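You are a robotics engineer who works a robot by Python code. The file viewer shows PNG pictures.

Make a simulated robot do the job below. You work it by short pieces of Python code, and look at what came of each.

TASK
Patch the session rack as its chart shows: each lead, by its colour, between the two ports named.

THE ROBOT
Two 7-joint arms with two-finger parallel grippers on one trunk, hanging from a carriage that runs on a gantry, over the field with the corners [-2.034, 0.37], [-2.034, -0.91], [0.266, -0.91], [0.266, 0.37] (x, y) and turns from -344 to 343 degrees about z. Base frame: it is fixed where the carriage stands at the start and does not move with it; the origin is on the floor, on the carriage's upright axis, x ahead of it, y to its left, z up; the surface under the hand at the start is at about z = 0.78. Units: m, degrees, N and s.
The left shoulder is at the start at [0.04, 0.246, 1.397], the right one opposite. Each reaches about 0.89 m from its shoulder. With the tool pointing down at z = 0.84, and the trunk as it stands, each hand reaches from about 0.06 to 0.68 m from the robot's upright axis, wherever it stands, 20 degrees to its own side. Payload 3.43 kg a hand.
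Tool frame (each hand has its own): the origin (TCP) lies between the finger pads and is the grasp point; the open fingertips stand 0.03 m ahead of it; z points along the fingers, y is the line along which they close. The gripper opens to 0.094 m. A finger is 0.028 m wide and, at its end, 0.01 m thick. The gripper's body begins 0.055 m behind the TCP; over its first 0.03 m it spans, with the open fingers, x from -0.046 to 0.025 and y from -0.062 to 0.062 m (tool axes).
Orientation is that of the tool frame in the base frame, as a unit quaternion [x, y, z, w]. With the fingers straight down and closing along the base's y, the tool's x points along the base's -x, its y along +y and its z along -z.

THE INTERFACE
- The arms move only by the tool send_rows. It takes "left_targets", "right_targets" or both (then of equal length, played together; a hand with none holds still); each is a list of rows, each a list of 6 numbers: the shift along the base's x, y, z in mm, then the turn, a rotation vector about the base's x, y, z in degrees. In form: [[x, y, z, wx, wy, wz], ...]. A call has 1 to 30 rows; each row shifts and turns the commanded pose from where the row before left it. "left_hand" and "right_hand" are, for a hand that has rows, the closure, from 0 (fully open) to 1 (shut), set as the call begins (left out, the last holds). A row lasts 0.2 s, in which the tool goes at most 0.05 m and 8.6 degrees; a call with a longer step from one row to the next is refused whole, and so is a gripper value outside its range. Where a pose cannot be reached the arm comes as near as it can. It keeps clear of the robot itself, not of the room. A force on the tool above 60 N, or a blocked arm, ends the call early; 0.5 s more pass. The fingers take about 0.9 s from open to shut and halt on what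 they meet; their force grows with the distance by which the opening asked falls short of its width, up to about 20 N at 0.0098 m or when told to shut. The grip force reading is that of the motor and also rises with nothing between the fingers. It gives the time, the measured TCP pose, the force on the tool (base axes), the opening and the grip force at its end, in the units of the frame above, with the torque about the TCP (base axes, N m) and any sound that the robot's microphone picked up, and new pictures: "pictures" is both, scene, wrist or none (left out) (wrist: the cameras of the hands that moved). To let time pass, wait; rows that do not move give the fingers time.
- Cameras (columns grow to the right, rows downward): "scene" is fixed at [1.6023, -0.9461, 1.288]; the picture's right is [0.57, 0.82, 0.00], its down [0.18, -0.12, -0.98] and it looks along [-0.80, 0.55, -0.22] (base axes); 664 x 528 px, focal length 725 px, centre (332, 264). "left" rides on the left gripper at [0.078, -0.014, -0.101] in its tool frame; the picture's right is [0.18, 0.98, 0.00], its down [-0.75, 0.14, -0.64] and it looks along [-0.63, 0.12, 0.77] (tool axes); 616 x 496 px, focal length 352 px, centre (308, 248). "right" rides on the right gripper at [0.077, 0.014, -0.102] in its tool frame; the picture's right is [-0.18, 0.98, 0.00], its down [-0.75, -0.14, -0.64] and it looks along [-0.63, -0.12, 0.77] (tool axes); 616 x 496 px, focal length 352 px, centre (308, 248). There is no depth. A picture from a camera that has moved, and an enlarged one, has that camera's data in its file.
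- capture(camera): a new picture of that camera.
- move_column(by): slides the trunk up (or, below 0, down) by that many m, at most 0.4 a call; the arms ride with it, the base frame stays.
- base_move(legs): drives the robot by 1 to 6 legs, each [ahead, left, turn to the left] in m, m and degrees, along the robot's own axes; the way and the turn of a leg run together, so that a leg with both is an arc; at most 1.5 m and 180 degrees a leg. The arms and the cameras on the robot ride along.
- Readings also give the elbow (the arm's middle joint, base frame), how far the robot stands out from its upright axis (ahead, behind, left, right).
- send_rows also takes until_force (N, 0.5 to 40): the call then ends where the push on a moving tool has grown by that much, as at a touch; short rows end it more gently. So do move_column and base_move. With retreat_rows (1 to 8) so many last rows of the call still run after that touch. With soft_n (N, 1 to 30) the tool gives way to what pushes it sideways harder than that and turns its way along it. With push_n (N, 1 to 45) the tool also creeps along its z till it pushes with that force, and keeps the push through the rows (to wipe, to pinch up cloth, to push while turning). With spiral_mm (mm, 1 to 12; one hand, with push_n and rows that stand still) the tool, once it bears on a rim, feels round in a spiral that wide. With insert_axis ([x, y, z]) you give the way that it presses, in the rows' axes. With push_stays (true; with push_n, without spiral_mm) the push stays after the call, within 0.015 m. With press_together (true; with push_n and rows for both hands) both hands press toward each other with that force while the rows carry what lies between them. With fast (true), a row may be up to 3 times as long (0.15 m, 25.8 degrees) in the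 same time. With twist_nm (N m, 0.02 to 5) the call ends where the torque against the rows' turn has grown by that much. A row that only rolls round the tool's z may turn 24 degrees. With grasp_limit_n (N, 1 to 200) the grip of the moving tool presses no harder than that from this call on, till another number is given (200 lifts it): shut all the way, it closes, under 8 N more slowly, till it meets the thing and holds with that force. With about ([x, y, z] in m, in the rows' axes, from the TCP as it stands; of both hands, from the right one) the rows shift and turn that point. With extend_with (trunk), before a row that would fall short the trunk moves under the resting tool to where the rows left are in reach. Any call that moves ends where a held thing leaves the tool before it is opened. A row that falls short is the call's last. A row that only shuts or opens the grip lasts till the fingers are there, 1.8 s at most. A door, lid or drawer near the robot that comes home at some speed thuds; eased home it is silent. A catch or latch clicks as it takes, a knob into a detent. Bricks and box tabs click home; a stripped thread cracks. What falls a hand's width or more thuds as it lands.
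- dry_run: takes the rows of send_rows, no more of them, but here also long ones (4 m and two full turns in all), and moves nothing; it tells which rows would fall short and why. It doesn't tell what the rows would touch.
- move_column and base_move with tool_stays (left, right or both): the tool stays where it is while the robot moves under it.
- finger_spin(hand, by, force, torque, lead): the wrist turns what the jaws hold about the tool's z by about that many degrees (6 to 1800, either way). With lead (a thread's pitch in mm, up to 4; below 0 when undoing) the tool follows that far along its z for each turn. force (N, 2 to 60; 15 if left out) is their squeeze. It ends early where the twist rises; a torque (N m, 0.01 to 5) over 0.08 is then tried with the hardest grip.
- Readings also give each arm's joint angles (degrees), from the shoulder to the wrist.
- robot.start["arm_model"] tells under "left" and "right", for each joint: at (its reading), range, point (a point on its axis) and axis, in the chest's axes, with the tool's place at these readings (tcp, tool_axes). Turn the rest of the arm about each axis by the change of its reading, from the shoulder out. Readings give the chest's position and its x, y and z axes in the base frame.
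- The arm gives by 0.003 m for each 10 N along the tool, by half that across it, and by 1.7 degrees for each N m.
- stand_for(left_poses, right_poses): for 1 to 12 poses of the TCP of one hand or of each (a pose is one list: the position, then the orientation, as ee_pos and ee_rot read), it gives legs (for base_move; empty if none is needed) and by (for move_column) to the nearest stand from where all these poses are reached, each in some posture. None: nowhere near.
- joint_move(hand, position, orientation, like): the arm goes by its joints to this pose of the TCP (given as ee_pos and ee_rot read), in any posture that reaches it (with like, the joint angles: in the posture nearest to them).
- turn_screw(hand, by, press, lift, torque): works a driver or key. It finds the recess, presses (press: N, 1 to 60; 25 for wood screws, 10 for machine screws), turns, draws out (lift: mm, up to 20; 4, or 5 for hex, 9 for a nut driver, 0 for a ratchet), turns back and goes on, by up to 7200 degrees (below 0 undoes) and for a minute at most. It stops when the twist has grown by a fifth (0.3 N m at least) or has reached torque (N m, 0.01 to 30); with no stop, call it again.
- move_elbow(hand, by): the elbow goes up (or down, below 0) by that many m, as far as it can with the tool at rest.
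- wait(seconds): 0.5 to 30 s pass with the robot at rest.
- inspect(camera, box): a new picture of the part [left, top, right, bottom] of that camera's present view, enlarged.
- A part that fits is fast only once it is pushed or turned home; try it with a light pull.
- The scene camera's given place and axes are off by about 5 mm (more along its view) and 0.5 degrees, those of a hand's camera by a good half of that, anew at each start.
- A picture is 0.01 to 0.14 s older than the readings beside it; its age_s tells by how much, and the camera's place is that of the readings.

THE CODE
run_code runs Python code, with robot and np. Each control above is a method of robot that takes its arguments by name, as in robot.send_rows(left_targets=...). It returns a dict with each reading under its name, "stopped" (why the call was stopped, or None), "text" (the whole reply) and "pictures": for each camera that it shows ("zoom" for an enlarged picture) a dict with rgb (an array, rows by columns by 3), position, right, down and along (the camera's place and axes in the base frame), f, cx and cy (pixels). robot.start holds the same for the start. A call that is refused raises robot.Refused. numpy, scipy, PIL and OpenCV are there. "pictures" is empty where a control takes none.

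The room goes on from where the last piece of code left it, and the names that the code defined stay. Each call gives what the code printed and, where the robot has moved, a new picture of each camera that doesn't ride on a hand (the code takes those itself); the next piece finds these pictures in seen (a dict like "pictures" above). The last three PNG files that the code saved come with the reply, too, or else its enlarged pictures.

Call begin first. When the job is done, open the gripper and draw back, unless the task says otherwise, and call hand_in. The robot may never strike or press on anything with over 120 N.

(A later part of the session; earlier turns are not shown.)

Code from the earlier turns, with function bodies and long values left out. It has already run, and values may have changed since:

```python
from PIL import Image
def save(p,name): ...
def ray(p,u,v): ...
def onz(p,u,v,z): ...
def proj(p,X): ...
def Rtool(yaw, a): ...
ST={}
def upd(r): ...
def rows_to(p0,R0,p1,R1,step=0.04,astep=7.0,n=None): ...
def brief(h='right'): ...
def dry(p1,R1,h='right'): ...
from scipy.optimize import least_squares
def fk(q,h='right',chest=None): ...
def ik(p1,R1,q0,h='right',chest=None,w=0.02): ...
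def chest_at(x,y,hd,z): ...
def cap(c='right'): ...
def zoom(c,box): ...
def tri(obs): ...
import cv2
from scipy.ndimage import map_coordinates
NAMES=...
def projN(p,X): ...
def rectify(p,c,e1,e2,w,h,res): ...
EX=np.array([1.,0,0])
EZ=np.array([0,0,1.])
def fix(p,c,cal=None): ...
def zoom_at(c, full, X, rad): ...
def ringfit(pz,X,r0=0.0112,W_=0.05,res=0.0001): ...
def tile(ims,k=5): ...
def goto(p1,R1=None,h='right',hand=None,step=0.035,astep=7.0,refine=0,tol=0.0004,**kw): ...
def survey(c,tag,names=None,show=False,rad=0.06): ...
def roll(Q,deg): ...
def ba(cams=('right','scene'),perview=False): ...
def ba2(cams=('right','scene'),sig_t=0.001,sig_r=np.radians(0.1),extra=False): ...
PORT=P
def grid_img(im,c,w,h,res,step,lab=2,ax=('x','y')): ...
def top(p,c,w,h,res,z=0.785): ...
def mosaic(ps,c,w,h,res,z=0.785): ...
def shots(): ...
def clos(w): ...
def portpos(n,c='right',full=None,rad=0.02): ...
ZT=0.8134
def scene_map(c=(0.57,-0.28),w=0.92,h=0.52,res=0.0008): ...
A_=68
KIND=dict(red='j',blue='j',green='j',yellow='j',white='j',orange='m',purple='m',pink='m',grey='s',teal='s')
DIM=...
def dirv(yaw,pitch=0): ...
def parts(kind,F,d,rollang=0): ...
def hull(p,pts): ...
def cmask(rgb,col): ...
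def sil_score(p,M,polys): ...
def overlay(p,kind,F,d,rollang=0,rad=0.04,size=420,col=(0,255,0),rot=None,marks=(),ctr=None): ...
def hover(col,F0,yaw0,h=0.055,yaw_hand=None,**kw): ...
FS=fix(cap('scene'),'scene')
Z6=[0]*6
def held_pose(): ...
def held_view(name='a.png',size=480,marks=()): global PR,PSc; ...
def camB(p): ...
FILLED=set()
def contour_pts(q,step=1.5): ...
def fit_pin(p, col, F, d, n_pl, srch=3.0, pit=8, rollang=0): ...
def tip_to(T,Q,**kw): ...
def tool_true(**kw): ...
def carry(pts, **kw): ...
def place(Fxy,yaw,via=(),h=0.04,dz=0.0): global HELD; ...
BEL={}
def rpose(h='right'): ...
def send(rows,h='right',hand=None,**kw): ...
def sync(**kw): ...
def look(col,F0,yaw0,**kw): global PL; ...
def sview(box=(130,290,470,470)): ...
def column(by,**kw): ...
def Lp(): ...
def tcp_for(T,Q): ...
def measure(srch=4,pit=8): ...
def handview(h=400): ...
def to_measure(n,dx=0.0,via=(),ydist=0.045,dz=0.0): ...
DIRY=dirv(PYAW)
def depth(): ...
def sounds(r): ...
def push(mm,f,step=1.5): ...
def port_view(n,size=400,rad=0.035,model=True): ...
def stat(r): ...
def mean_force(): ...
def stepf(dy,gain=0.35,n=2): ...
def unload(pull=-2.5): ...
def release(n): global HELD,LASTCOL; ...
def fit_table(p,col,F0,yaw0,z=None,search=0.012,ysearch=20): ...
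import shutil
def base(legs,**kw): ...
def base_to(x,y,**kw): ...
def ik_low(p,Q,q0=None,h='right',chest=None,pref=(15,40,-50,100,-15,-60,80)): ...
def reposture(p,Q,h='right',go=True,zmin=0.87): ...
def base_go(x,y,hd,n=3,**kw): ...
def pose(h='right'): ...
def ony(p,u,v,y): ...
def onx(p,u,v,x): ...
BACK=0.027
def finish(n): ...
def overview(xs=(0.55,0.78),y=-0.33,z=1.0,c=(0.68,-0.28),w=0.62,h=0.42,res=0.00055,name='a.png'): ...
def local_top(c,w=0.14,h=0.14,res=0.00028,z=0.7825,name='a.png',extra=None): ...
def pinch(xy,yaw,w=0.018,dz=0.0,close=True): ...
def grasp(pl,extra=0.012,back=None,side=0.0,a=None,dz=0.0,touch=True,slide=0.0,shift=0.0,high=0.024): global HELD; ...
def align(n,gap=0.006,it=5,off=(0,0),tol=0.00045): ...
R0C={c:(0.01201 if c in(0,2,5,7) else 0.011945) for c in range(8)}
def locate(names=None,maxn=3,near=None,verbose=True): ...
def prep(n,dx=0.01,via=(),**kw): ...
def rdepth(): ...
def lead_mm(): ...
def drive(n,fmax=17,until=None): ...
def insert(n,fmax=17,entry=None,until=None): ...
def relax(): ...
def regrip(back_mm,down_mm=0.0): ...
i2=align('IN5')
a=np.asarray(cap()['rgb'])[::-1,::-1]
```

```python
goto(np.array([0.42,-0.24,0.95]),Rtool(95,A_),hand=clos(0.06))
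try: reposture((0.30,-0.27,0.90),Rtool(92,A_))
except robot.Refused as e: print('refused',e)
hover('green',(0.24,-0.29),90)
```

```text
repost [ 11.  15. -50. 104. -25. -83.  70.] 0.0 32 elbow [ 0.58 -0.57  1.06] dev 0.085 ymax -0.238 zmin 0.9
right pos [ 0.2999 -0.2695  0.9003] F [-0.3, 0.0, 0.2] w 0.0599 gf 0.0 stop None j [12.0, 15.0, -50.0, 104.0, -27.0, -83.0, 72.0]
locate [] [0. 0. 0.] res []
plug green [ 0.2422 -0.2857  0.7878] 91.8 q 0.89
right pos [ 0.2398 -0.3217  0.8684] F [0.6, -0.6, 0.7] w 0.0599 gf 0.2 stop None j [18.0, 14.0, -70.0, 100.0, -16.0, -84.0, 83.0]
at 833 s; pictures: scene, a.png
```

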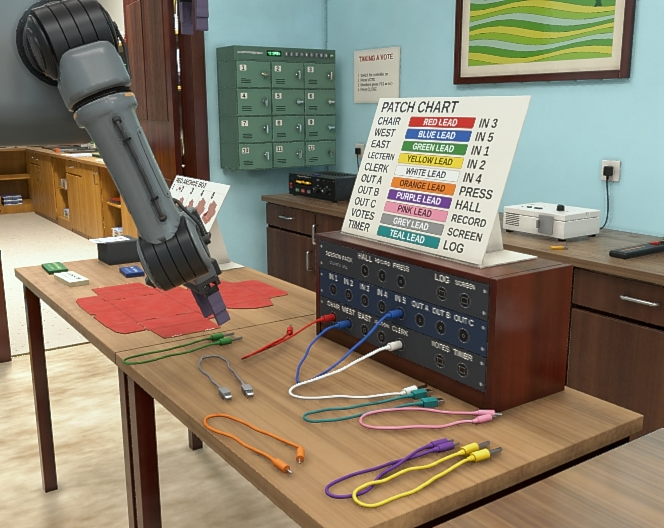

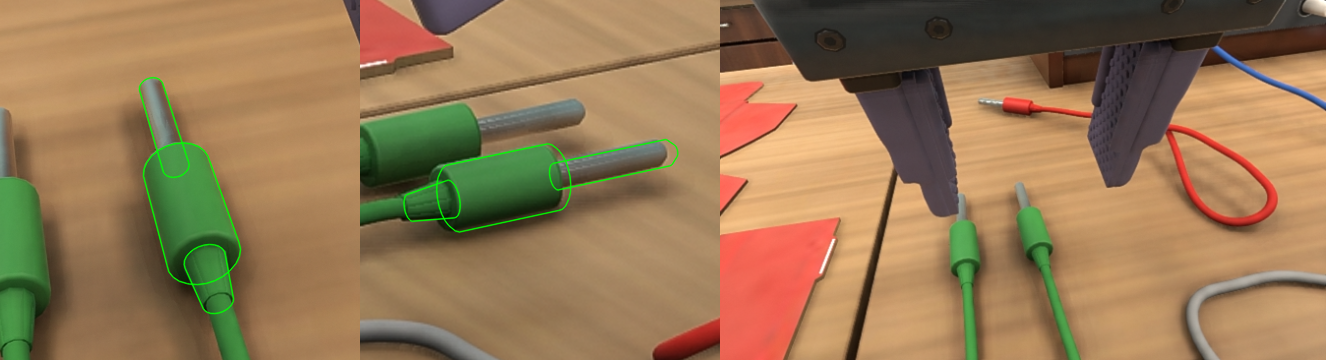

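```python
if grasp(PL):
    send([[0,0,12,0,0,0]]*4)
    prep('IN1',dx=0.03,via=[((0.29,-0.26,0.925),Rtool(85,A_))])
    Image.fromarray(sview((150,280,400,440))).save('b.png')
```

```text
touch z 0.8142 True
right pos [ 0.243  -0.3127  0.8134] F [-0.2, 0.2, -0.4] w 0.0136 gf 20.4 stop None j [21.0, 14.0, -75.0, 90.0, -11.0, -74.0, 80.0]
right pos [ 0.3695 -0.1977  0.9271] F [0.4, -0.1, -0.7] w 0.0136 gf 19.8 stop None j [17.0, 12.0, -44.0, 98.0, -8.0, -95.0, 78.0]
locate ['IN1'] [ 2.51 -1.69 -1.79] res [(0.02, 0.01)]
in hand: shift [-0.98  0.04  0.82] score 1.12 tilt 68.8 face ahead of finger/box mm 1.7 2.6
locate ['IN3', 'EAST'] [ 1.27 -1.09  0.23] res [(0.06, -0.13), (0.06, 0.0)]
 tip err mm [2.99 0.15 0.54] rot [-0.27  0.18 -0.01] 2
 tip err mm [ 0.77 -0.8   0.5 ] rot [-0.3   0.19  0.06] 2
 tip err mm [-0.52 -0.93 -0.32] rot [-0.23  0.17  0.12] 2
 tip err mm [ 0.37 -0.73 -0.23] rot [-0.3   0.16  0.14] 2
right pos [ 0.3692 -0.1656  0.9273] F [0.6, -0.1, 0.1] w 0.0136 gf 19.0 stop None j [13.0, 6.0, -28.0, 95.0, -26.0, -84.0, 50.0]
at 847 s; pictures: scene, a.png, b.png
```

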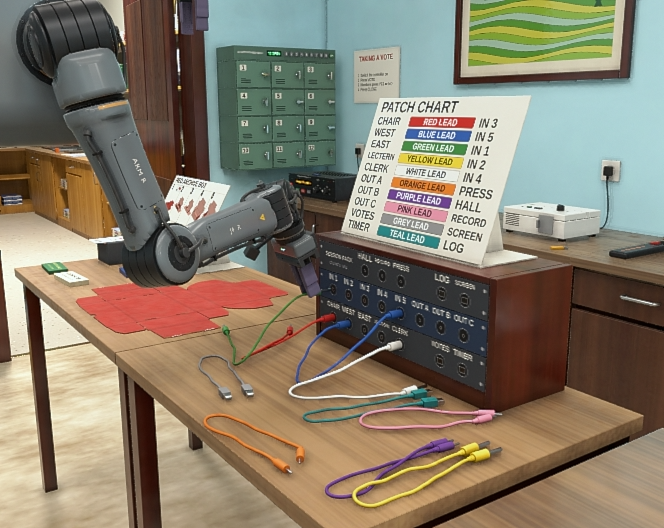

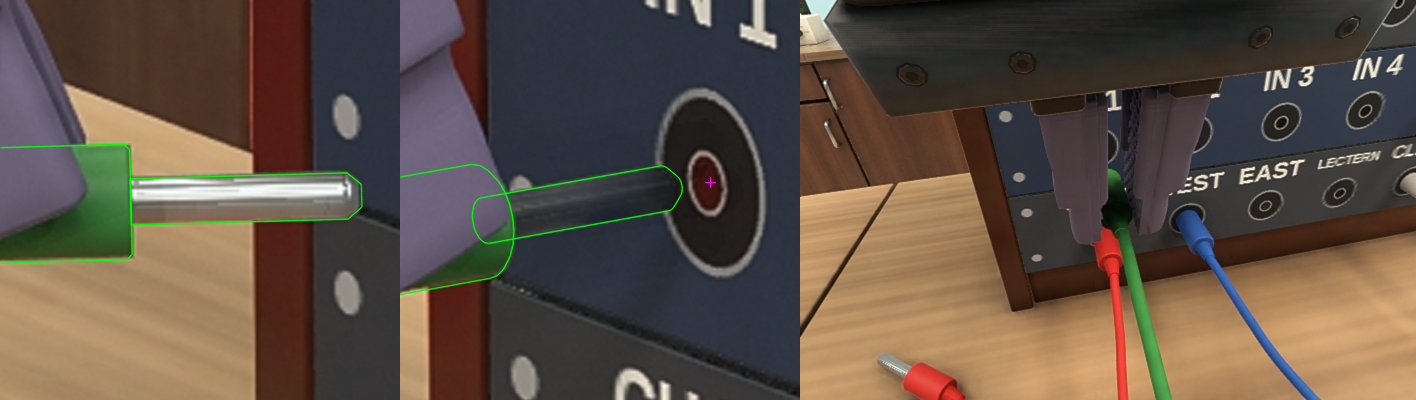

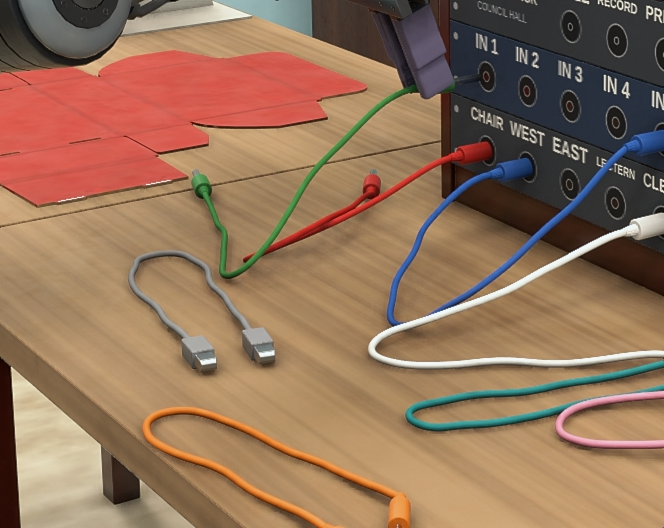

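```python
def do_insert(n):
    global QUIET
    if lead_mm()<0.0:
        insert(n,until=Lp()*1000+lead_mm()-1.5); regrip(-lead_mm()+2.0,1.0); ok=drive(n)
    else: ok=insert(n)
    if ok: Image.fromarray(finish(n)).save('a.png')
    else: Image.fromarray(np.hstack([port_view(n),handview()])).save('a.png')
    return ok
def stepf(dy,gain=0.35,n=2):
    f=mean_force(); cor=np.clip(np.array([f[0],0,f[2]])*gain,-1,1); cor[np.abs(f)<0.6]=0
    r=send([list((DIRY*dy+cor)/n)+[0,0,0]]*n+[Z6]*3); f=mean_force()
    print('(%.0f:%.0f,%.0f,%.0f)'%(rdepth(),*f),*sounds(r),end=' '); return r,f
do_insert('IN1')
Image.fromarray(sview((150,280,400,440))).save('b.png')
```

```text
push 10.3 depth 5.0 F [0.7, -0.2, -2.1] M [-0.07, 0.0, -0.02] stop False []
(7:-0,-1,-0) (10:-1,-0,0) (10:-0,-2,1) (13:1,-5,1) (15:0,-2,-1) (17:-0,-3,-2) (19:-0,-7,1) (20:-1,-9,1) (21:-1,-12,1) (24:0,-11,1) (26:0,-10,-0) (28:1,-10,-1) (31:0,-10,0) heard: snap (31:-0,-13,2) snapped True depth 29.9 of 30.0
(31:-0,-7,-2) (31:-1,-1,-2) (31:0,-0,-0) (31:1,2,-1) (31:0,3,-1) (31:-1,2,-0) right pos [ 0.3705 -0.1534  0.9649] F [-0.1, 0.5, -0.2] w 0.0255 gf 0.0 stop None j [14.0, 2.0, -23.0, 98.0, -27.0, -89.0, 46.0]
at 876 s; pictures: scene, a.png, b.png
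```

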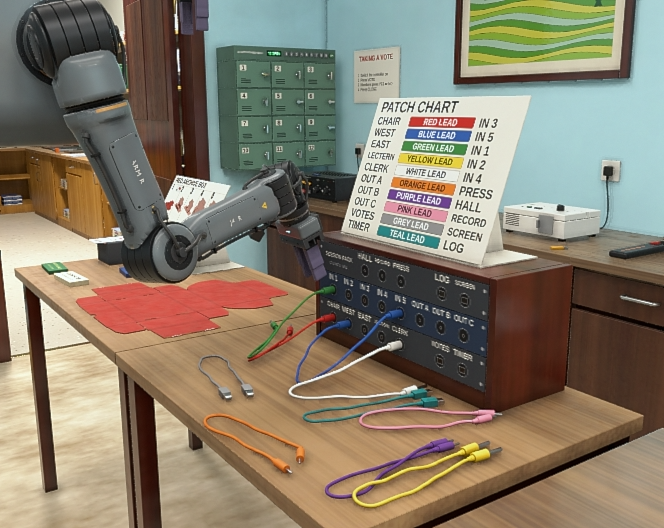

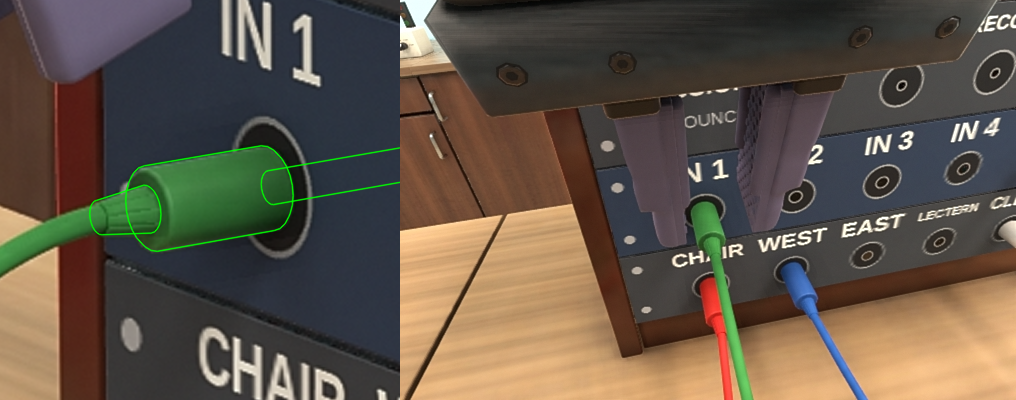

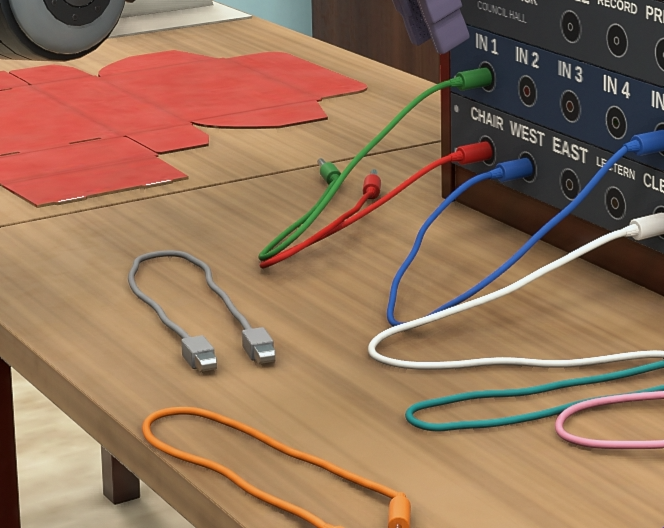

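```python
c=onz(FS,150+330/2.656,280+172/2.656-19.4,0.788); 
z=fix(zoom('scene',(150,280,400,440)),'scene'); c=onz(z,330,172,0.788); print(c, onz(z,321,161,0.788))
carry([((0.30,-0.21,0.95),Rtool(110,A_))])
print(dry(np.array([c[0]+0.02,c[1]-0.015,0.815]),Rtool(145,A_))[:150])
hover('green',(c[0]-0.011,c[1]+0.007),145,yaw_hand=135,search=0.018,ysearch=30)
```

```text
[ 0.20112182 -0.15538483  0.788     ] [ 0.16770936 -0.14537169  0.788     ]
every row is in reach
locate [] [0. 0. 0.] res []
plug green [ 0.1973 -0.1526  0.7878] 163.0 q 0.87
right pos [ 0.2115 -0.172   0.8679] F [-1.2, -0.4, 1.0] w 0.0603 gf 0.0 stop None j [23.0, -3.0, -39.0, 71.0, -39.0, -64.0, 29.0]
at 878 s; pictures: scene, a.png
```

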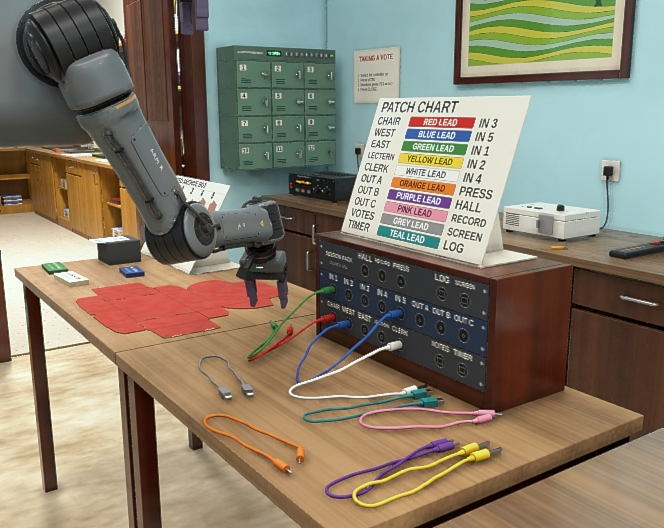

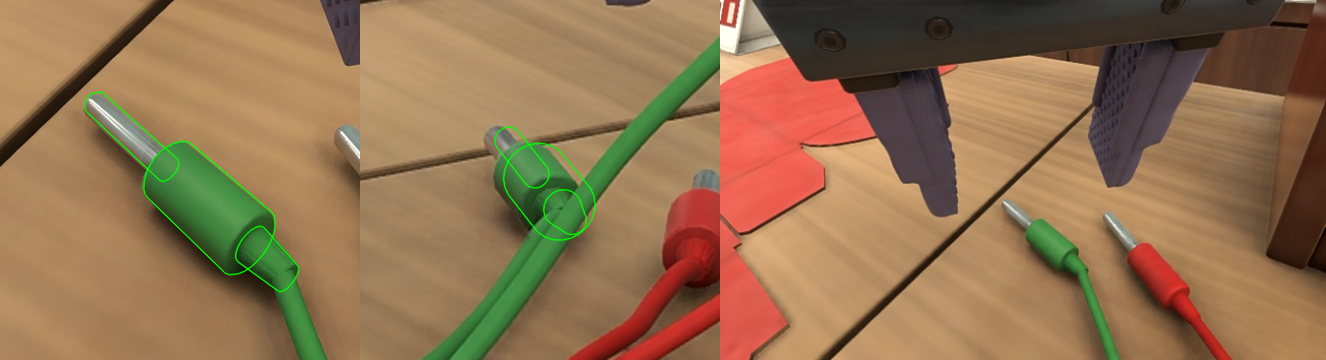

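```python
pl=dict(PL); cen=PL['F']-dirv(PL['yaw'])*0.013; pl['yaw']=157; pl['F']=cen+dirv(157)*0.013
print(dry(pl['F']-dirv(157)*BACK+np.array([0,0,0.026]),Rtool(157,A_))[:150])
if grasp(pl,extra=0.013):
    send([[0,-2,12,0,0,0]]*4); 
    carry([((0.25,-0.21,0.93),Rtool(120,A_)),((0.36,-0.215,0.955),Rtool(90,A_)),((0.46,-0.21,0.93),Rtool(75,A_))],step=0.015); brief()
    prep('EAST',dx=0.025,dz=0.015)
    Image.fromarray(sview((200,280,430,440))).save('b.png')
```

```text
every row is in reach
touch z 0.8127 True
right pos [ 0.2226 -0.1619  0.8134] F [0.6, -0.8, 0.4] w 0.0136 gf 19.7 stop None j [31.0, -3.0, -41.0, 52.0, -45.0, -48.0, 11.0]
right pos [ 0.4601 -0.2101  0.9296] F [-0.2, -0.1, 0.0] w 0.0135 gf 19.8 stop None j [3.0, 13.0, -20.0, 107.0, -28.0, -86.0, 61.0]
right pos [ 0.4762 -0.1976  0.88  ] F [-1.1, -0.7, -1.3] w 0.0135 gf 20.0 stop None j [9.0, 19.0, -31.0, 97.0, -15.0, -83.0, 75.0]
locate ['EAST'] [ 1.22 -2.36 -0.05] res [(0.01, -0.1)]
in hand: shift [-1.19  0.36 -1.07] score 1.3 tilt 67.0 face ahead of finger/box mm 1.7 5.4
locate [] [0. 0. 0.] res []
 tip err mm [ 2.21 -2.03  0.16] rot [-0.01  0.05  0.1 ] 0
 tip err mm [ 0.45  0.94 -0.53] rot [0.02 0.11 0.16] 0
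 tip err mm [ 0.67  0.74 -0.64] rot [0.02 0.11 0.18] 0
 tip err mm [-0.21  0.13  0.49] rot [0.08 0.03 0.19] 0
 tip err mm [ 0.51  0.19 -0.34] rot [-0.08  0.02  0.15] 0
right pos [ 0.4805 -0.1669  0.8642] F [-0.4, -0.2, -0.2] w 0.0135 gf 20.0 stop None j [11.0, 19.0, -23.0, 91.0, -37.0, -66.0, 58.0]
at 897 s; pictures: scene, a.png, b.png
```

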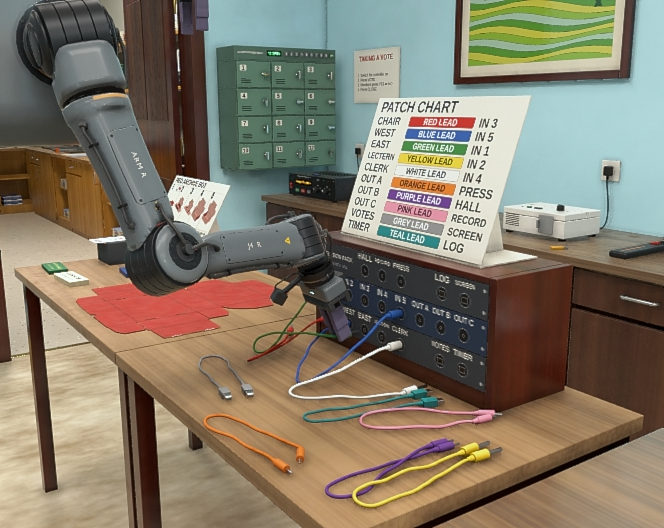

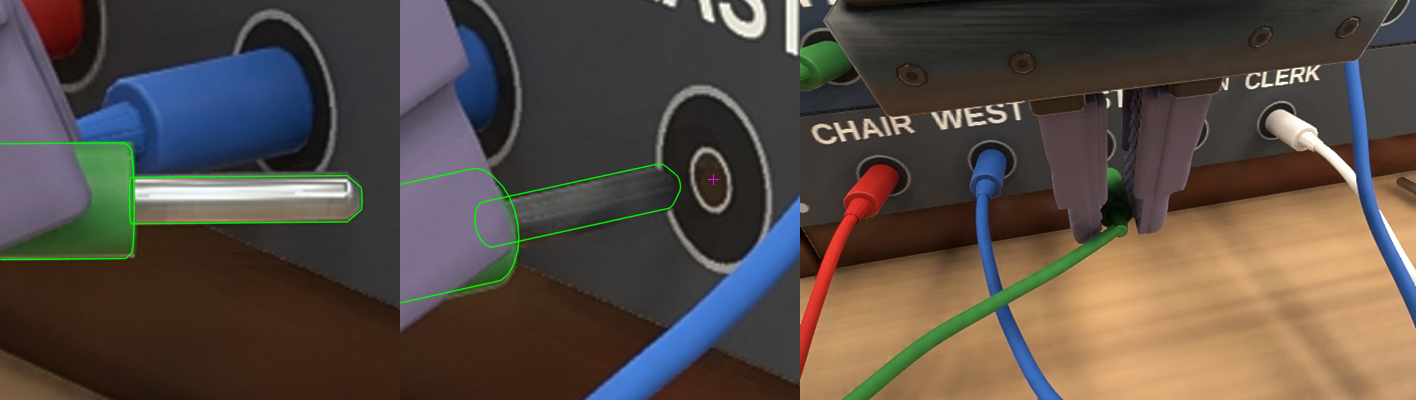

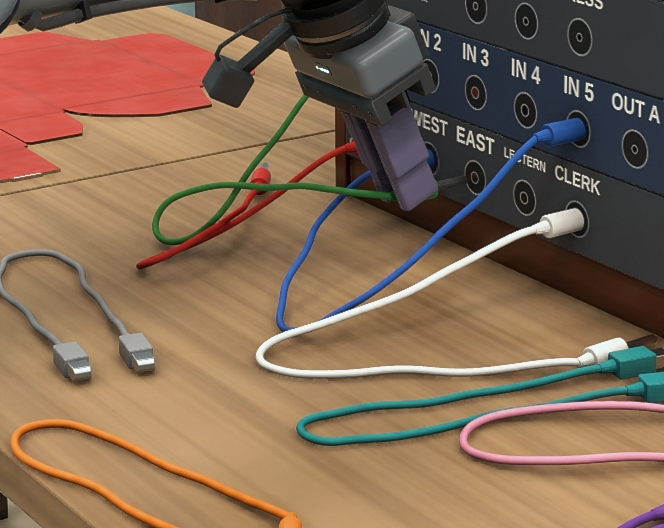

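```python
def ringfit2(pz,n,W_=0.04,res=0.0001,r0=0.012):
    X=PORT[n]; im=rectify(pz,X,EX,-EZ,W_,W_,res); g=cv2.GaussianBlur(im.astype(np.float32).mean(2),(0,0),1.5)
    sat=cv2.cvtColor(im,cv2.COLOR_RGB2HSV)[...,1].astype(np.float32)
    th=np.linspace(0,2*np.pi,120,endpoint=False); keep=np.ones(len(th),bool)
    if n in FILLED:
        hb=hull(pz,np.vstack(parts('j',X,DIRY)[:2])); u,v=projN(pz,X+r0*(np.outer(np.cos(th),EX)-np.outer(np.sin(th),EZ)))
        px=pz['f']/((X-pz['position'])@pz['along'])
        keep=np.array([cv2.pointPolygonTest(hb,(float(a),float(b)),True)<-0.0012*px for a,b in zip(u,v)])
    th=th[keep]; cs,sn=np.cos(th),np.sin(th); c0=W_/res/2-0.5; R_=r0/res
    def samp(cx,cy,r): return map_coordinates(g,[cy[...,None]+r*sn,cx[...,None]+r*cs],order=1)
    gx,gy=np.meshgrid(c0+np.arange(-44,45,2.),c0+np.arange(-44,45,2.))
    S=np.clip(samp(gx,gy,R_)-np.maximum(samp(gx,gy,R_-11),samp(gx,gy,R_+11)),0,50).mean(-1)
    i=np.unravel_index(S.argmax(),S.shape); c=np.array([gx[i],gy[i]]); rs=np.arange(R_-14,R_+14,0.5)
    for it in range(2):
        P=map_coordinates(g,[c[1]+np.outer(sn,rs),c[0]+np.outer(cs,rs)],order=1)
        lo,hi=P[:,:6].mean(1),P[:,-6:].mean(1); base=np.maximum(lo,hi); pk=P.max(1)
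        Wt=np.clip(P-(base+0.4*(pk-base))[:,None],0,None); ok=((pk-base)>15)
        if ok.sum()<45: return None
        rk=(Wt*rs).sum(1)/(Wt.sum(1)+1e-9); pts=np.c_[c[0]+rk*cs,c[1]+rk*sn][ok]
        for j in range(2):
            s=least_squares(lambda k:np.hypot(pts[:,0]-k[0],pts[:,1]-k[1])-k[2],[c[0],c[1],R_],loss='soft_l1',f_scale=1.0)
            if j==0: pts=pts[np.abs(s.fun)<2.0]
            if len(pts)<45: return None
        c=s.x[:2]
    return dict(X=X+EX*((c[0]+0.5)*res-W_/2)-EZ*((c[1]+0.5)*res-W_/2),r=s.x[2]*res,rms=np.sqrt(np.mean(s.fun**2))*res,n=int(len(pts)*0.75))
def locate(names=None,maxn=3,near=None,verbose=True):
    full=fix(cap(),'right'); rays=[]; used=[]
    cand=list(names or PORT)
    if near is not None: cand.sort(key=lambda n:np.linalg.norm(PORT[n]-near)+(0.07 if n in FILLED else 0))
    for n in cand:
        X=PORT[n]; u,v=proj(full,X)
        if not(25<u<591 and 20<v<305-(u-308)*0.115-10): continue
        if 228<u<370 and v>150 and ST['right_gripper_width']<0.02: continue
        pz=fix(zoom_at('right',full,X,0.022),'right'); f=ringfit2(pz,n)
        if f and f['n']>=42 and f['rms']<0.00012 and abs(f['r']-0.012)<0.0004:
            d=f['X']-full['position']; D=np.linalg.norm(d); rays.append((X,d/D,D*R0C[NAMES[n][0]]/f['r'],f['n'])); used.append(n)
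        if sum(1 if r[3]>=75 else 0.67 for r in rays)>=maxn: break
    M=np.eye(3)/0.0015**2; b=M@full['position']
    for X,d,D,nn in rays:
        P_=(np.eye(3)-np.outer(d,d))/(0.00012 if nn>=75 else 0.00018)**2; M=M+P_; b=b+P_@X
        P_=np.outer(d,d)/(0.0004 if nn>=80 else 0.0012)**2; M=M+P_; b=b+P_@(X-d*D)
    pos=np.linalg.solve(M,b)
    if verbose: print('locate',used,((pos-full['position'])*1000).round(2),'res',[(x[3],round(float(np.linalg.norm(np.cross(x[0]-pos,x[1])))*1000,2),round(float(np.linalg.norm(x[0]-pos)-x[2])*1000,2)) for x in rays])
    out=dict(full); out['position']=pos; out['used']=used; return out
i2=align('EAST'); Image.fromarray(i2).save('a.png')
```

```text
locate ['WEST', 'CHAIR', 'CLERK'] [ 0.12 -1.62 -0.68] res [(65, 0.11, 0.37), (66, 0.13, 0.56), (66, 0.19, -0.05)]
 tip err mm [-0.34  1.07  0.08] rot [ 0.04 -0.08 -0.37] 3
at 897 s; pictures: scene, a.png
```

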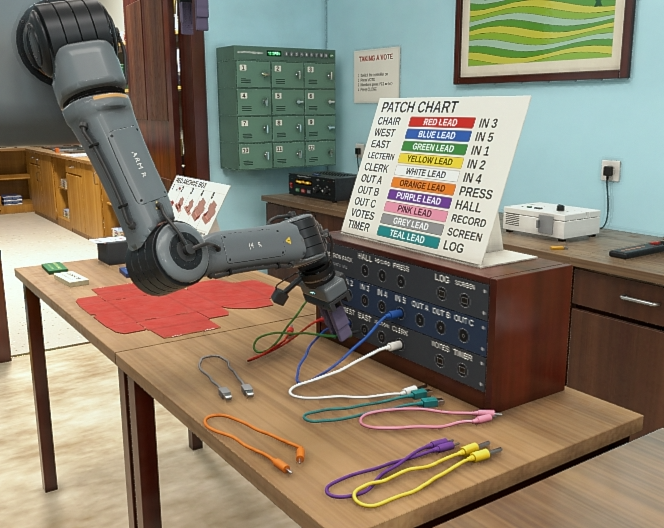

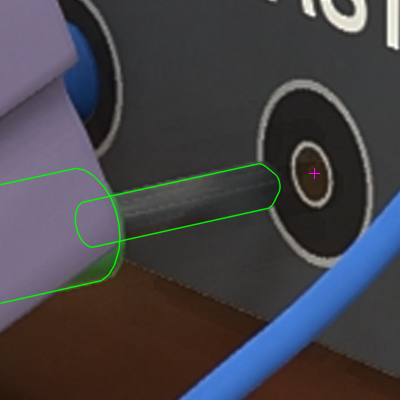

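```python
do_insert('EAST')
Image.fromarray(sview((200,280,430,440))).save('b.png')
```

```text
push 12.1 depth 5.0 F [-2.5, -1.6, 0.6] M [-0.01, 0.04, 0.13] stop False []
(8:-1,-0,0) (10:0,-0,0) (11:-1,-3,2) (12:0,-4,1) (15:1,-3,-1) (17:-0,-3,-0) (18:0,-7,1) (20:0,-9,3) (20:0,-11,2) (23:1,-10,-1) (26:-1,-9,-1) (26:-0,-9,1) (31:-0,-9,1) heard: snap (31:0,-9,-1) (31:-0,-12,3) snapped True depth 29.6 of 30.0
(31:-1,-9,-1) (31:-1,-4,-2) (31:0,-2,-4) (31:0,0,-3) (31:0,3,-2) (31:-0,-0,2) right pos [ 0.4825 -0.1544  0.8995] F [0.1, 0.2, 0.4] w 0.0247 gf 0.0 stop None j [12.0, 15.0, -16.0, 93.0, -46.0, -72.0, 59.0]
at 927 s; pictures: scene, a.png, b.png
```

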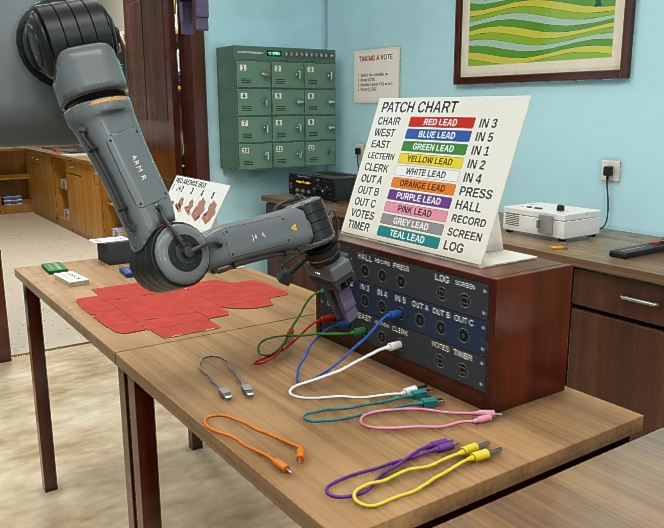

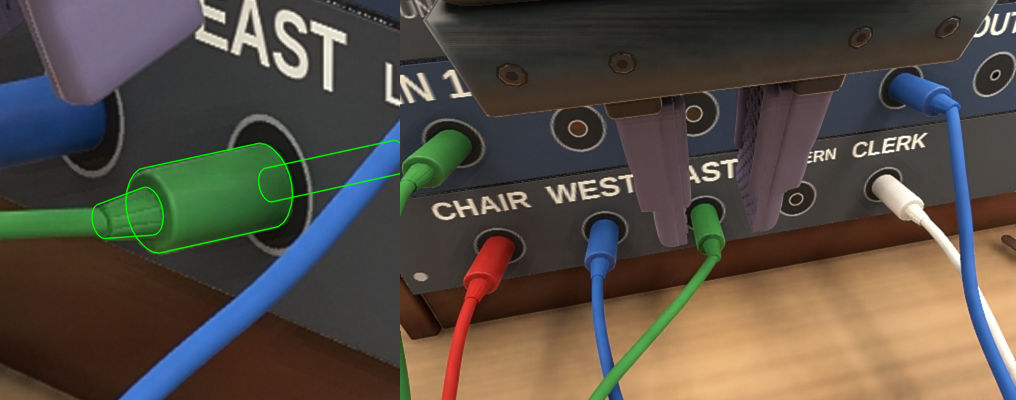

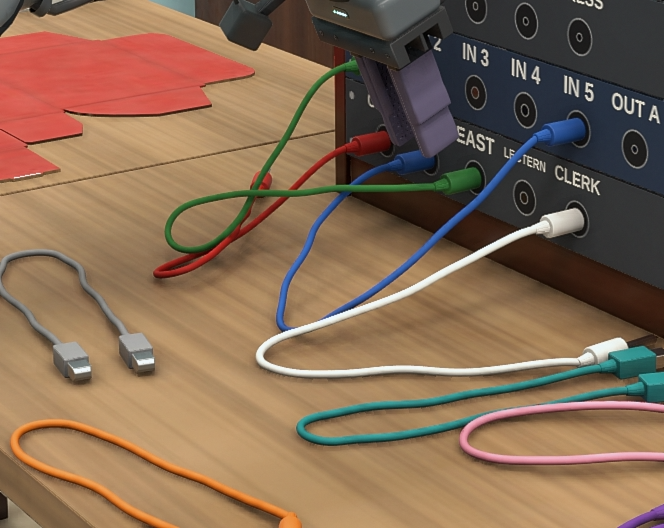

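```python
carry([((0.50,-0.22,0.97),Rtool(90,A_)),((0.75,-0.25,0.97),Rtool(90,A_))]); brief()
base_to(0.262,-0.60)
hover('yellow',(0.907,-0.208),90,search=0.006)
```

```text
right pos [ 0.7504 -0.25    0.9703] F [0.0, 0.0, -0.2] w 0.0247 gf 0.1 stop None j [12.0, -8.0, 39.0, 107.0, 11.0, -96.0, -55.0]
base [0.2633, -0.5941, 85.4] None
locate ['TIMER'] [ 0.28 -0.08  0.08] res [(90, 0.0, -0.02)]
plug yellow [ 0.9074 -0.2175  0.7878] 91.0 q 0.89
right pos [ 0.9046 -0.2369  0.8679] F [0.5, 0.0, 0.4] w 0.0599 gf 0.0 stop None j [24.0, 3.0, 69.0, 78.0, 1.0, -83.0, -74.0]
at 935 s; pictures: scene, a.png
```

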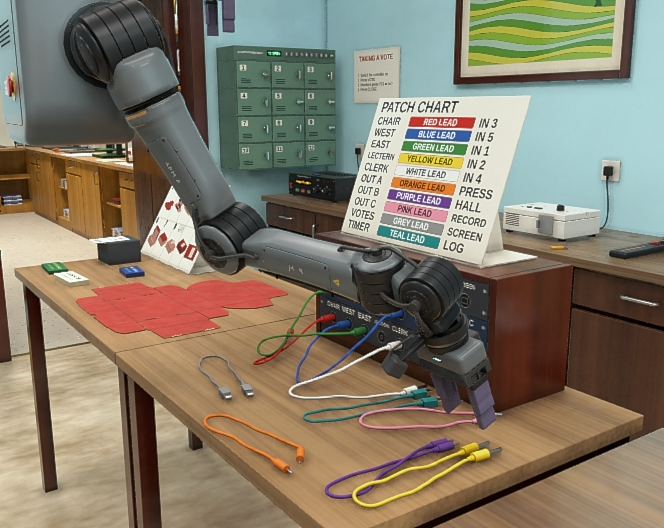

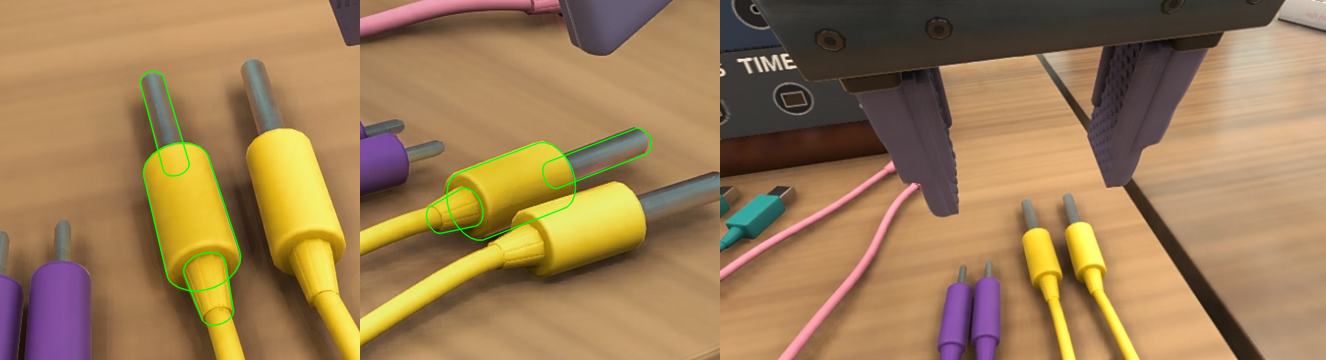

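```python
print(ST['right_elbow'])
goto(np.array([0.88,-0.33,0.98]),Rtool(90,A_)); brief(); print(ST['right_elbow'])
for i in range(3):
    r=upd(robot.move_elbow(hand='right',by=0.15)); BEL.clear(); brief(); print(ST['right_elbow'])
    if ST['right_elbow'][2]>1.25: break
```

```text
[0.5675, -0.4317, 1.077]
right pos [ 0.8803 -0.3301  0.9799] F [-1.1, -0.1, -0.8] w 0.0599 gf 0.0 stop None j [22.0, -3.0, 74.0, 107.0, -2.0, -105.0, -77.0]
[0.532, -0.4424, 1.0629]
right pos [ 0.8842 -0.3311  0.9785] F [-0.4, 0.1, -0.2] w 0.0599 gf 0.0 stop None j [44.0, 2.0, 104.0, 100.0, -72.0, -114.0, -39.0]
[0.5674, -0.3471, 1.1328]
right pos [ 0.8839 -0.3313  0.9783] F [-0.1, -0.2, -0.3] w 0.0599 gf 0.0 stop None j [44.0, 2.0, 104.0, 100.0, -72.0, -114.0, -39.0]
[0.5686, -0.3475, 1.1344]
right pos [ 0.884  -0.3313  0.9783] F [-0.2, -0.1, 0.0] w 0.0599 gf 0.2 stop None j [44.0, 2.0, 104.0, 100.0, -72.0, -114.0, -39.0]
[0.5686, -0.3475, 1.1344]
at 939 s; pictures: scene
```

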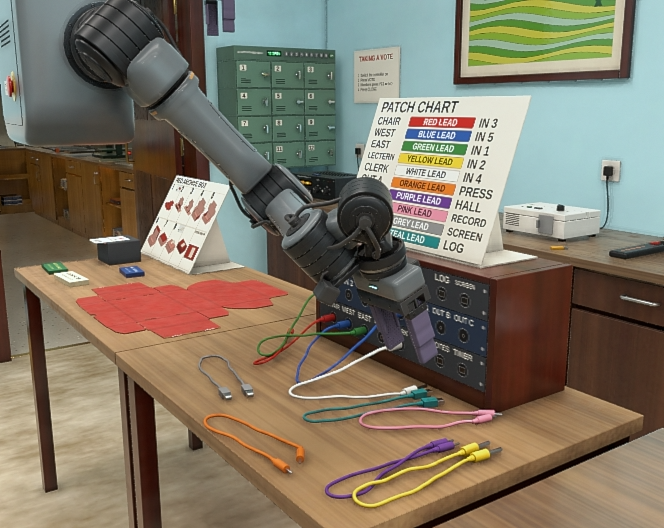

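```python
column(0.15); base_to(0.262,-0.72)
p,Q=pose(); print(p)
for tgt in [(0.85,-0.40,1.10),(0.80,-0.35,1.10),(0.75,-0.33,1.08)]:
    try:
        q,e,m,el=ik(np.array(tgt),Rtool(90,A_),np.array([30,70,-50,95,-50,-20,90.]),w=0.005); qc=np.array(ST['right_joint angles'])
        Pp=np.array([fk(qc+(q-qc)*s)[0] for s in np.linspace(0,1,9)]); print(q.round(),e,Pp.round(2).tolist())
        assert Pp[:,1].max()<-0.2 and Pp[:,2].min()>0.95
        upd(robot.joint_move(hand='right',position=list(tgt),orientation=[float(x) for x in Rtool(90,A_).as_quat()],like=[float(x) for x in q])); BEL.clear(); brief(); break
    except (robot.Refused,AssertionError) as e: print('no',e)
```

```text
base [0.2598, -0.721, 85.4] None
[ 0.8821 -0.4572  1.1285]
[ 15.  95. -56. 102. -26.  -4.  92.] 6.525300968244304e-08 [[0.88, -0.46, 1.13], [1.0, -0.42, 1.28], [1.04, -0.37, 1.43], [1.01, -0.28, 1.53], [0.93, -0.2, 1.55], [0.86, -0.15, 1.48], [0.82, -0.15, 1.35], [0.82, -0.24, 1.2], [0.85, -0.4, 1.1]]
no 
[ 16.  86. -47. 103. -39. -13.  93.] 6.814085351047438e-08 [[0.88, -0.46, 1.13], [0.99, -0.42, 1.27], [1.03, -0.37, 1.4], [1.0, -0.29, 1.5], [0.94, -0.21, 1.53], [0.86, -0.16, 1.48], [0.8, -0.15, 1.36], [0.78, -0.21, 1.22], [0.8, -0.35, 1.1]]
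no 
[ 21.  78. -50. 104. -42. -21.  95.] 9.069596135547557e-08 [[0.88, -0.46, 1.13], [0.98, -0.42, 1.26], [1.02, -0.36, 1.4], [0.99, -0.28, 1.49], [0.92, -0.2, 1.52], [0.83, -0.14, 1.47], [0.77, -0.14, 1.35], [0.74, -0.2, 1.21], [0.75, -0.33, 1.08]]
no
at 943 s; pictures: scene
```

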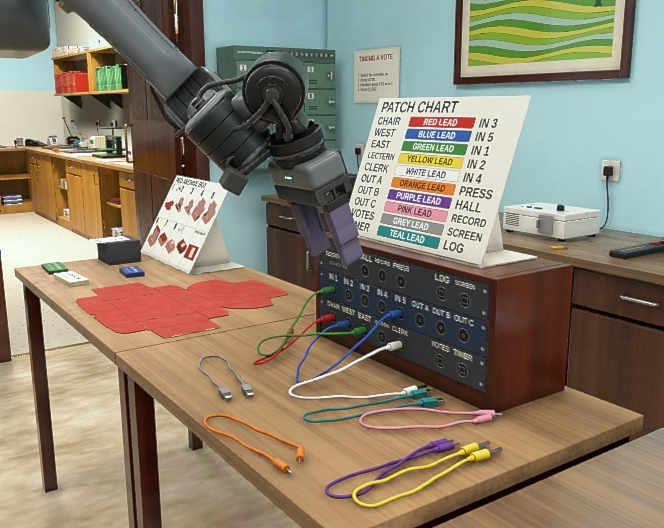

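```python
base_to(0.262,-0.89); p,Q=pose(); print(p)
for tgt in [(0.85,-0.55,1.12),(0.78,-0.50,1.12),(0.70,-0.48,1.10)]:
    try:
        q,e,m,el=ik(np.array(tgt),Rtool(90,A_),np.array([30,70,-50,95,-50,-20,90.]),w=0.005)
        upd(robot.joint_move(hand='right',position=list(tgt),orientation=[float(x) for x in Rtool(90,A_).as_quat()],like=[float(x) for x in q])); BEL.clear(); brief(); break
    except (robot.Refused,AssertionError) as e: print('no',e)
print(ST['right_elbow'])
```

```text
base [0.2627, -0.8902, 85.4] None
[ 0.8844 -0.6252  1.1285]
right pos [ 0.8504 -0.5509  1.1208] F [-0.2, -0.3, -0.6] w 0.0599 gf 0.1 stop None j [11.0, 95.0, -48.0, 103.0, -31.0, -4.0, 94.0]
[0.8521, -0.8804, 1.5383]
at 954 s; pictures: scene
```

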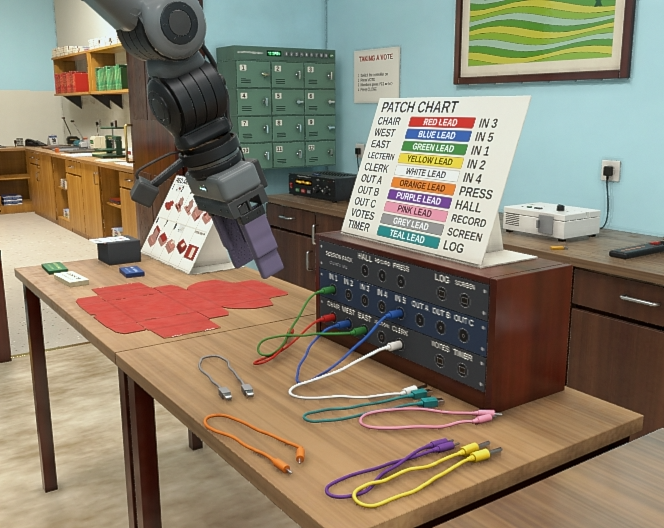

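```python
base_to(0.262,-0.63); column(1.38-ST['chest position'][2])
hover('yellow',(0.907,-0.2175),91,search=0.006); shutil.copy('a.png','b.png')
if np.linalg.norm(PL['F'][:2]-[0.9074,-0.2175])<0.004 and grasp(PL,extra=0.004,side=-0.0026):
    send([[0,0,10,0,0,0]]*4); brief(); held_view(size=360)
```

```text
base [0.2584, -0.6288, 85.6] None
locate [] [0. 0. 0.] res []
plug yellow [ 0.9082 -0.2184  0.7878] 90.9 q 0.89
right pos [ 0.9054 -0.2508  0.8688] F [0.0, -0.6, 0.3] w 0.0599 gf 0.1 stop None j [17.0, 73.0, -46.0, 70.0, -37.0, 0.0, 71.0]
STOPPED stopped in row 4 (right hand): the force on the tool changed by as much as was asked; the commanded pose now lies on the row's line, as far along as the tool got
right pos [ 0.9086 -0.2459  0.8229] F [0.5, 0.2, -0.8] w 0.0188 gf 0.0 stop stopped in row 4 (right hand): the force on the tool changed by as much as was asked; the commanded pose now lies on the row's line, as far along as the tool got j [19.0, 65.0, -48.0, 60.0, -36.0, 1.0, 66.0]
at 964 s; pictures: scene, a.png, b.png
```

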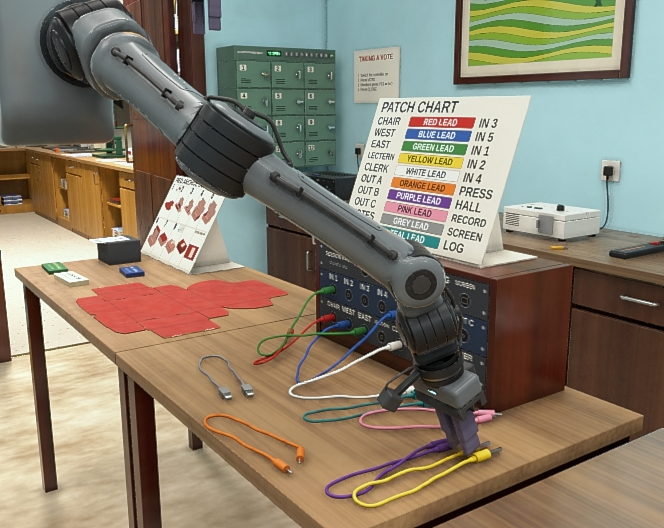

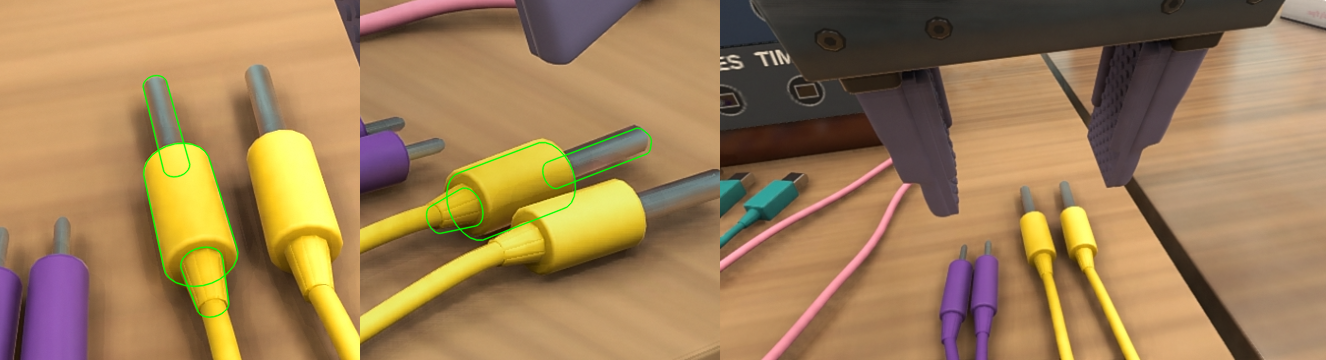

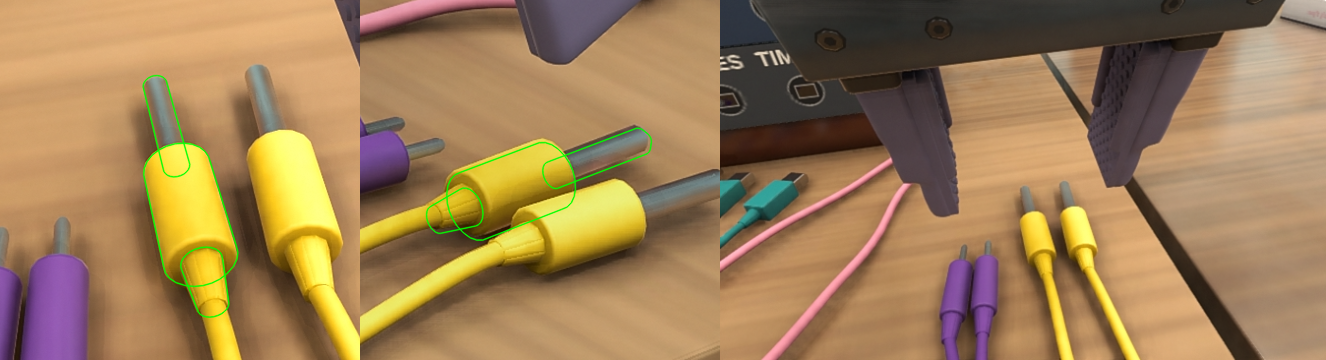

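```python
full=fix(cap(),'right'); z=zoom_at('right',full,PL['F']-dirv(PL['yaw'])*0.02,0.035)
Image.fromarray(np.hstack([np.asarray(z['rgb'])[::-1,::-1],sview((410,400,520,488))[:496]])).save('a.png')
```

```text
at 964 s; pictures: a.png
```

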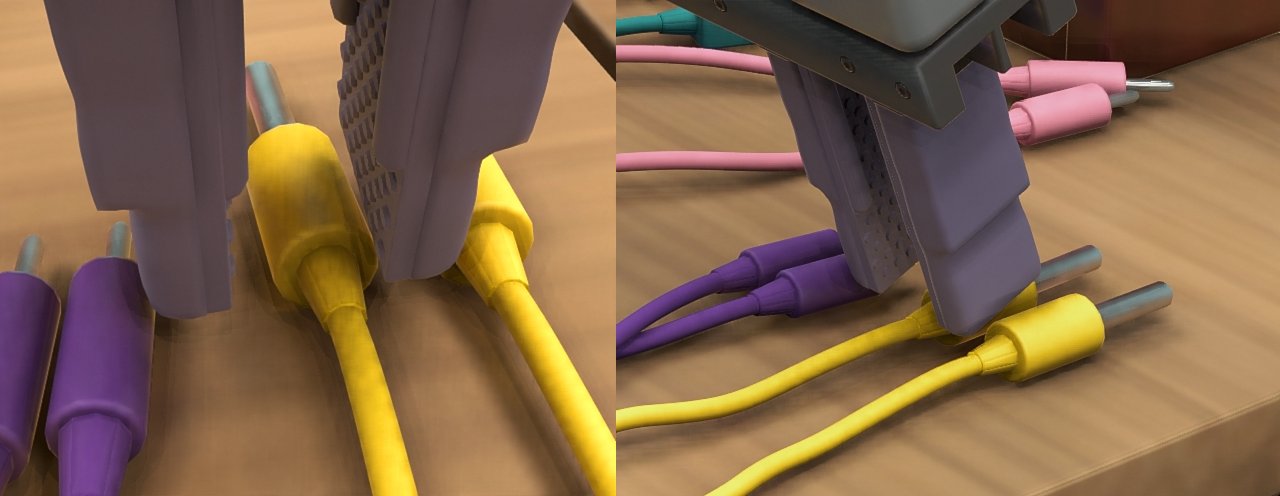

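```python
def wiggle_down(s,amp=1.2,zgoal=None,maxn=8):
    zgoal=ZT if zgoal is None else zgoal
    for i in range(maxn):
        r=send([list(s*amp+[0,0,-0.5])+[0,0,0],list(-s*2*amp+[0,0,-1])+[0,0,0],list(s*amp+[0,0,-0.5])+[0,0,0]],until_force=6)
        z=ST['right_ee_pos'][2]; print(round(z,4),bool(r['stopped']),ST['right_contact_force'],end='; ')
        if z<zgoal+0.0015: return True
    return False
def close_on(pl):
    global HELD
    send([Z6]*3,hand=1.0); brief(); p,Q=pose(); d=dirv(pl['yaw'])
    HELD=dict(col=pl['col'],Ft=Q.inv().apply(pl['F']-p)*[1,0,1],dt=Q.inv().apply(d))
send([[1.5,0,0,0,0,0]])
if wiggle_down(EX):
    r=send([[0,0,-0.7,0,0,0]]*4,until_force=2); send([[0,0,0.4,0,0,0]]); close_on(PL)
    send([[0,0,10,0,0,0]]*4); brief(); held_view(size=360)
```

```text
0.8218 False [0.3, -0.8, 0.2]; 0.8186 False [0.6, 0.3, -0.3]; 0.8167 False [0.6, -0.2, 0.0]; 0.8148 False [0.2, 0.8, 0.0]; right pos [ 0.9092 -0.2454  0.8139] F [0.3, 0.4, 1.3] w 0.0139 gf 20.3 stop None j [20.0, 64.0, -48.0, 57.0, -35.0, 2.0, 64.0]
right pos [ 0.9092 -0.2454  0.8539] F [0.2, 0.0, 0.5] w 0.0139 gf 20.8 stop None j [18.0, 70.0, -46.0, 66.0, -37.0, 0.0, 69.0]
at 973 s; pictures: scene, a.png
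```

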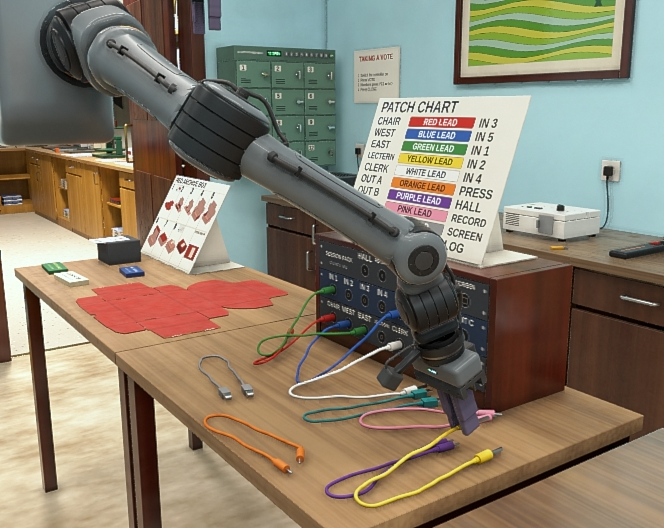

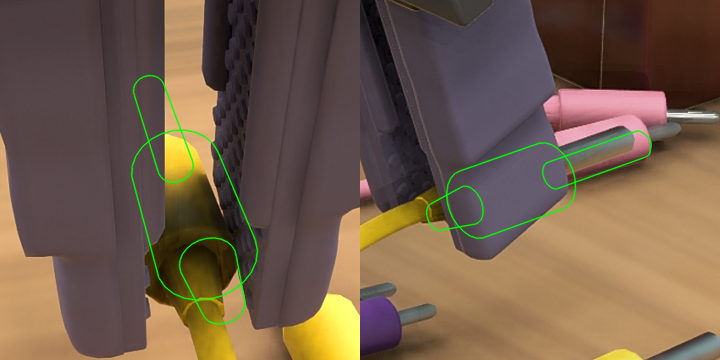

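```python
carry([((0.885,-0.26,0.98),Rtool(90,A_))],step=0.012); column(0.23)
carry([((0.89,-0.24,1.30),Rtool(90,A_))],step=0.012); brief(); i1=sview((330,330,600,528))
base_to(0.262,-0.665)
carry([((0.70,-0.27,1.335),Rtool(90,A_)),((0.515,-0.20,1.335),Rtool(90,A_)),((0.51,-0.115,1.32),Rtool(90,A_))],step=0.012); brief(); upd(robot.wait(seconds=10))
goto(np.array([0.51,-0.115,1.262]),Rtool(90,A_),step=0.008); upd(robot.wait(seconds=2))
Image.fromarray(np.hstack([i1,sview((240,280,440,440))])).save('a.png')
```

```text
right pos [ 0.8898 -0.2408  1.3   ] F [1.1, 0.0, -0.3] w 0.0139 gf 19.5 stop None j [22.0, 94.0, -37.0, 95.0, -53.0, 2.0, 90.0]
base [0.2658, -0.6687, 85.5] None
right pos [ 0.5104 -0.1149  1.3203] F [0.4, 0.6, -1.0] w 0.0139 gf 20.2 stop None j [86.0, 42.0, -91.0, 99.0, -72.0, -21.0, 140.0]
at 1006 s; pictures: scene, a.png
```

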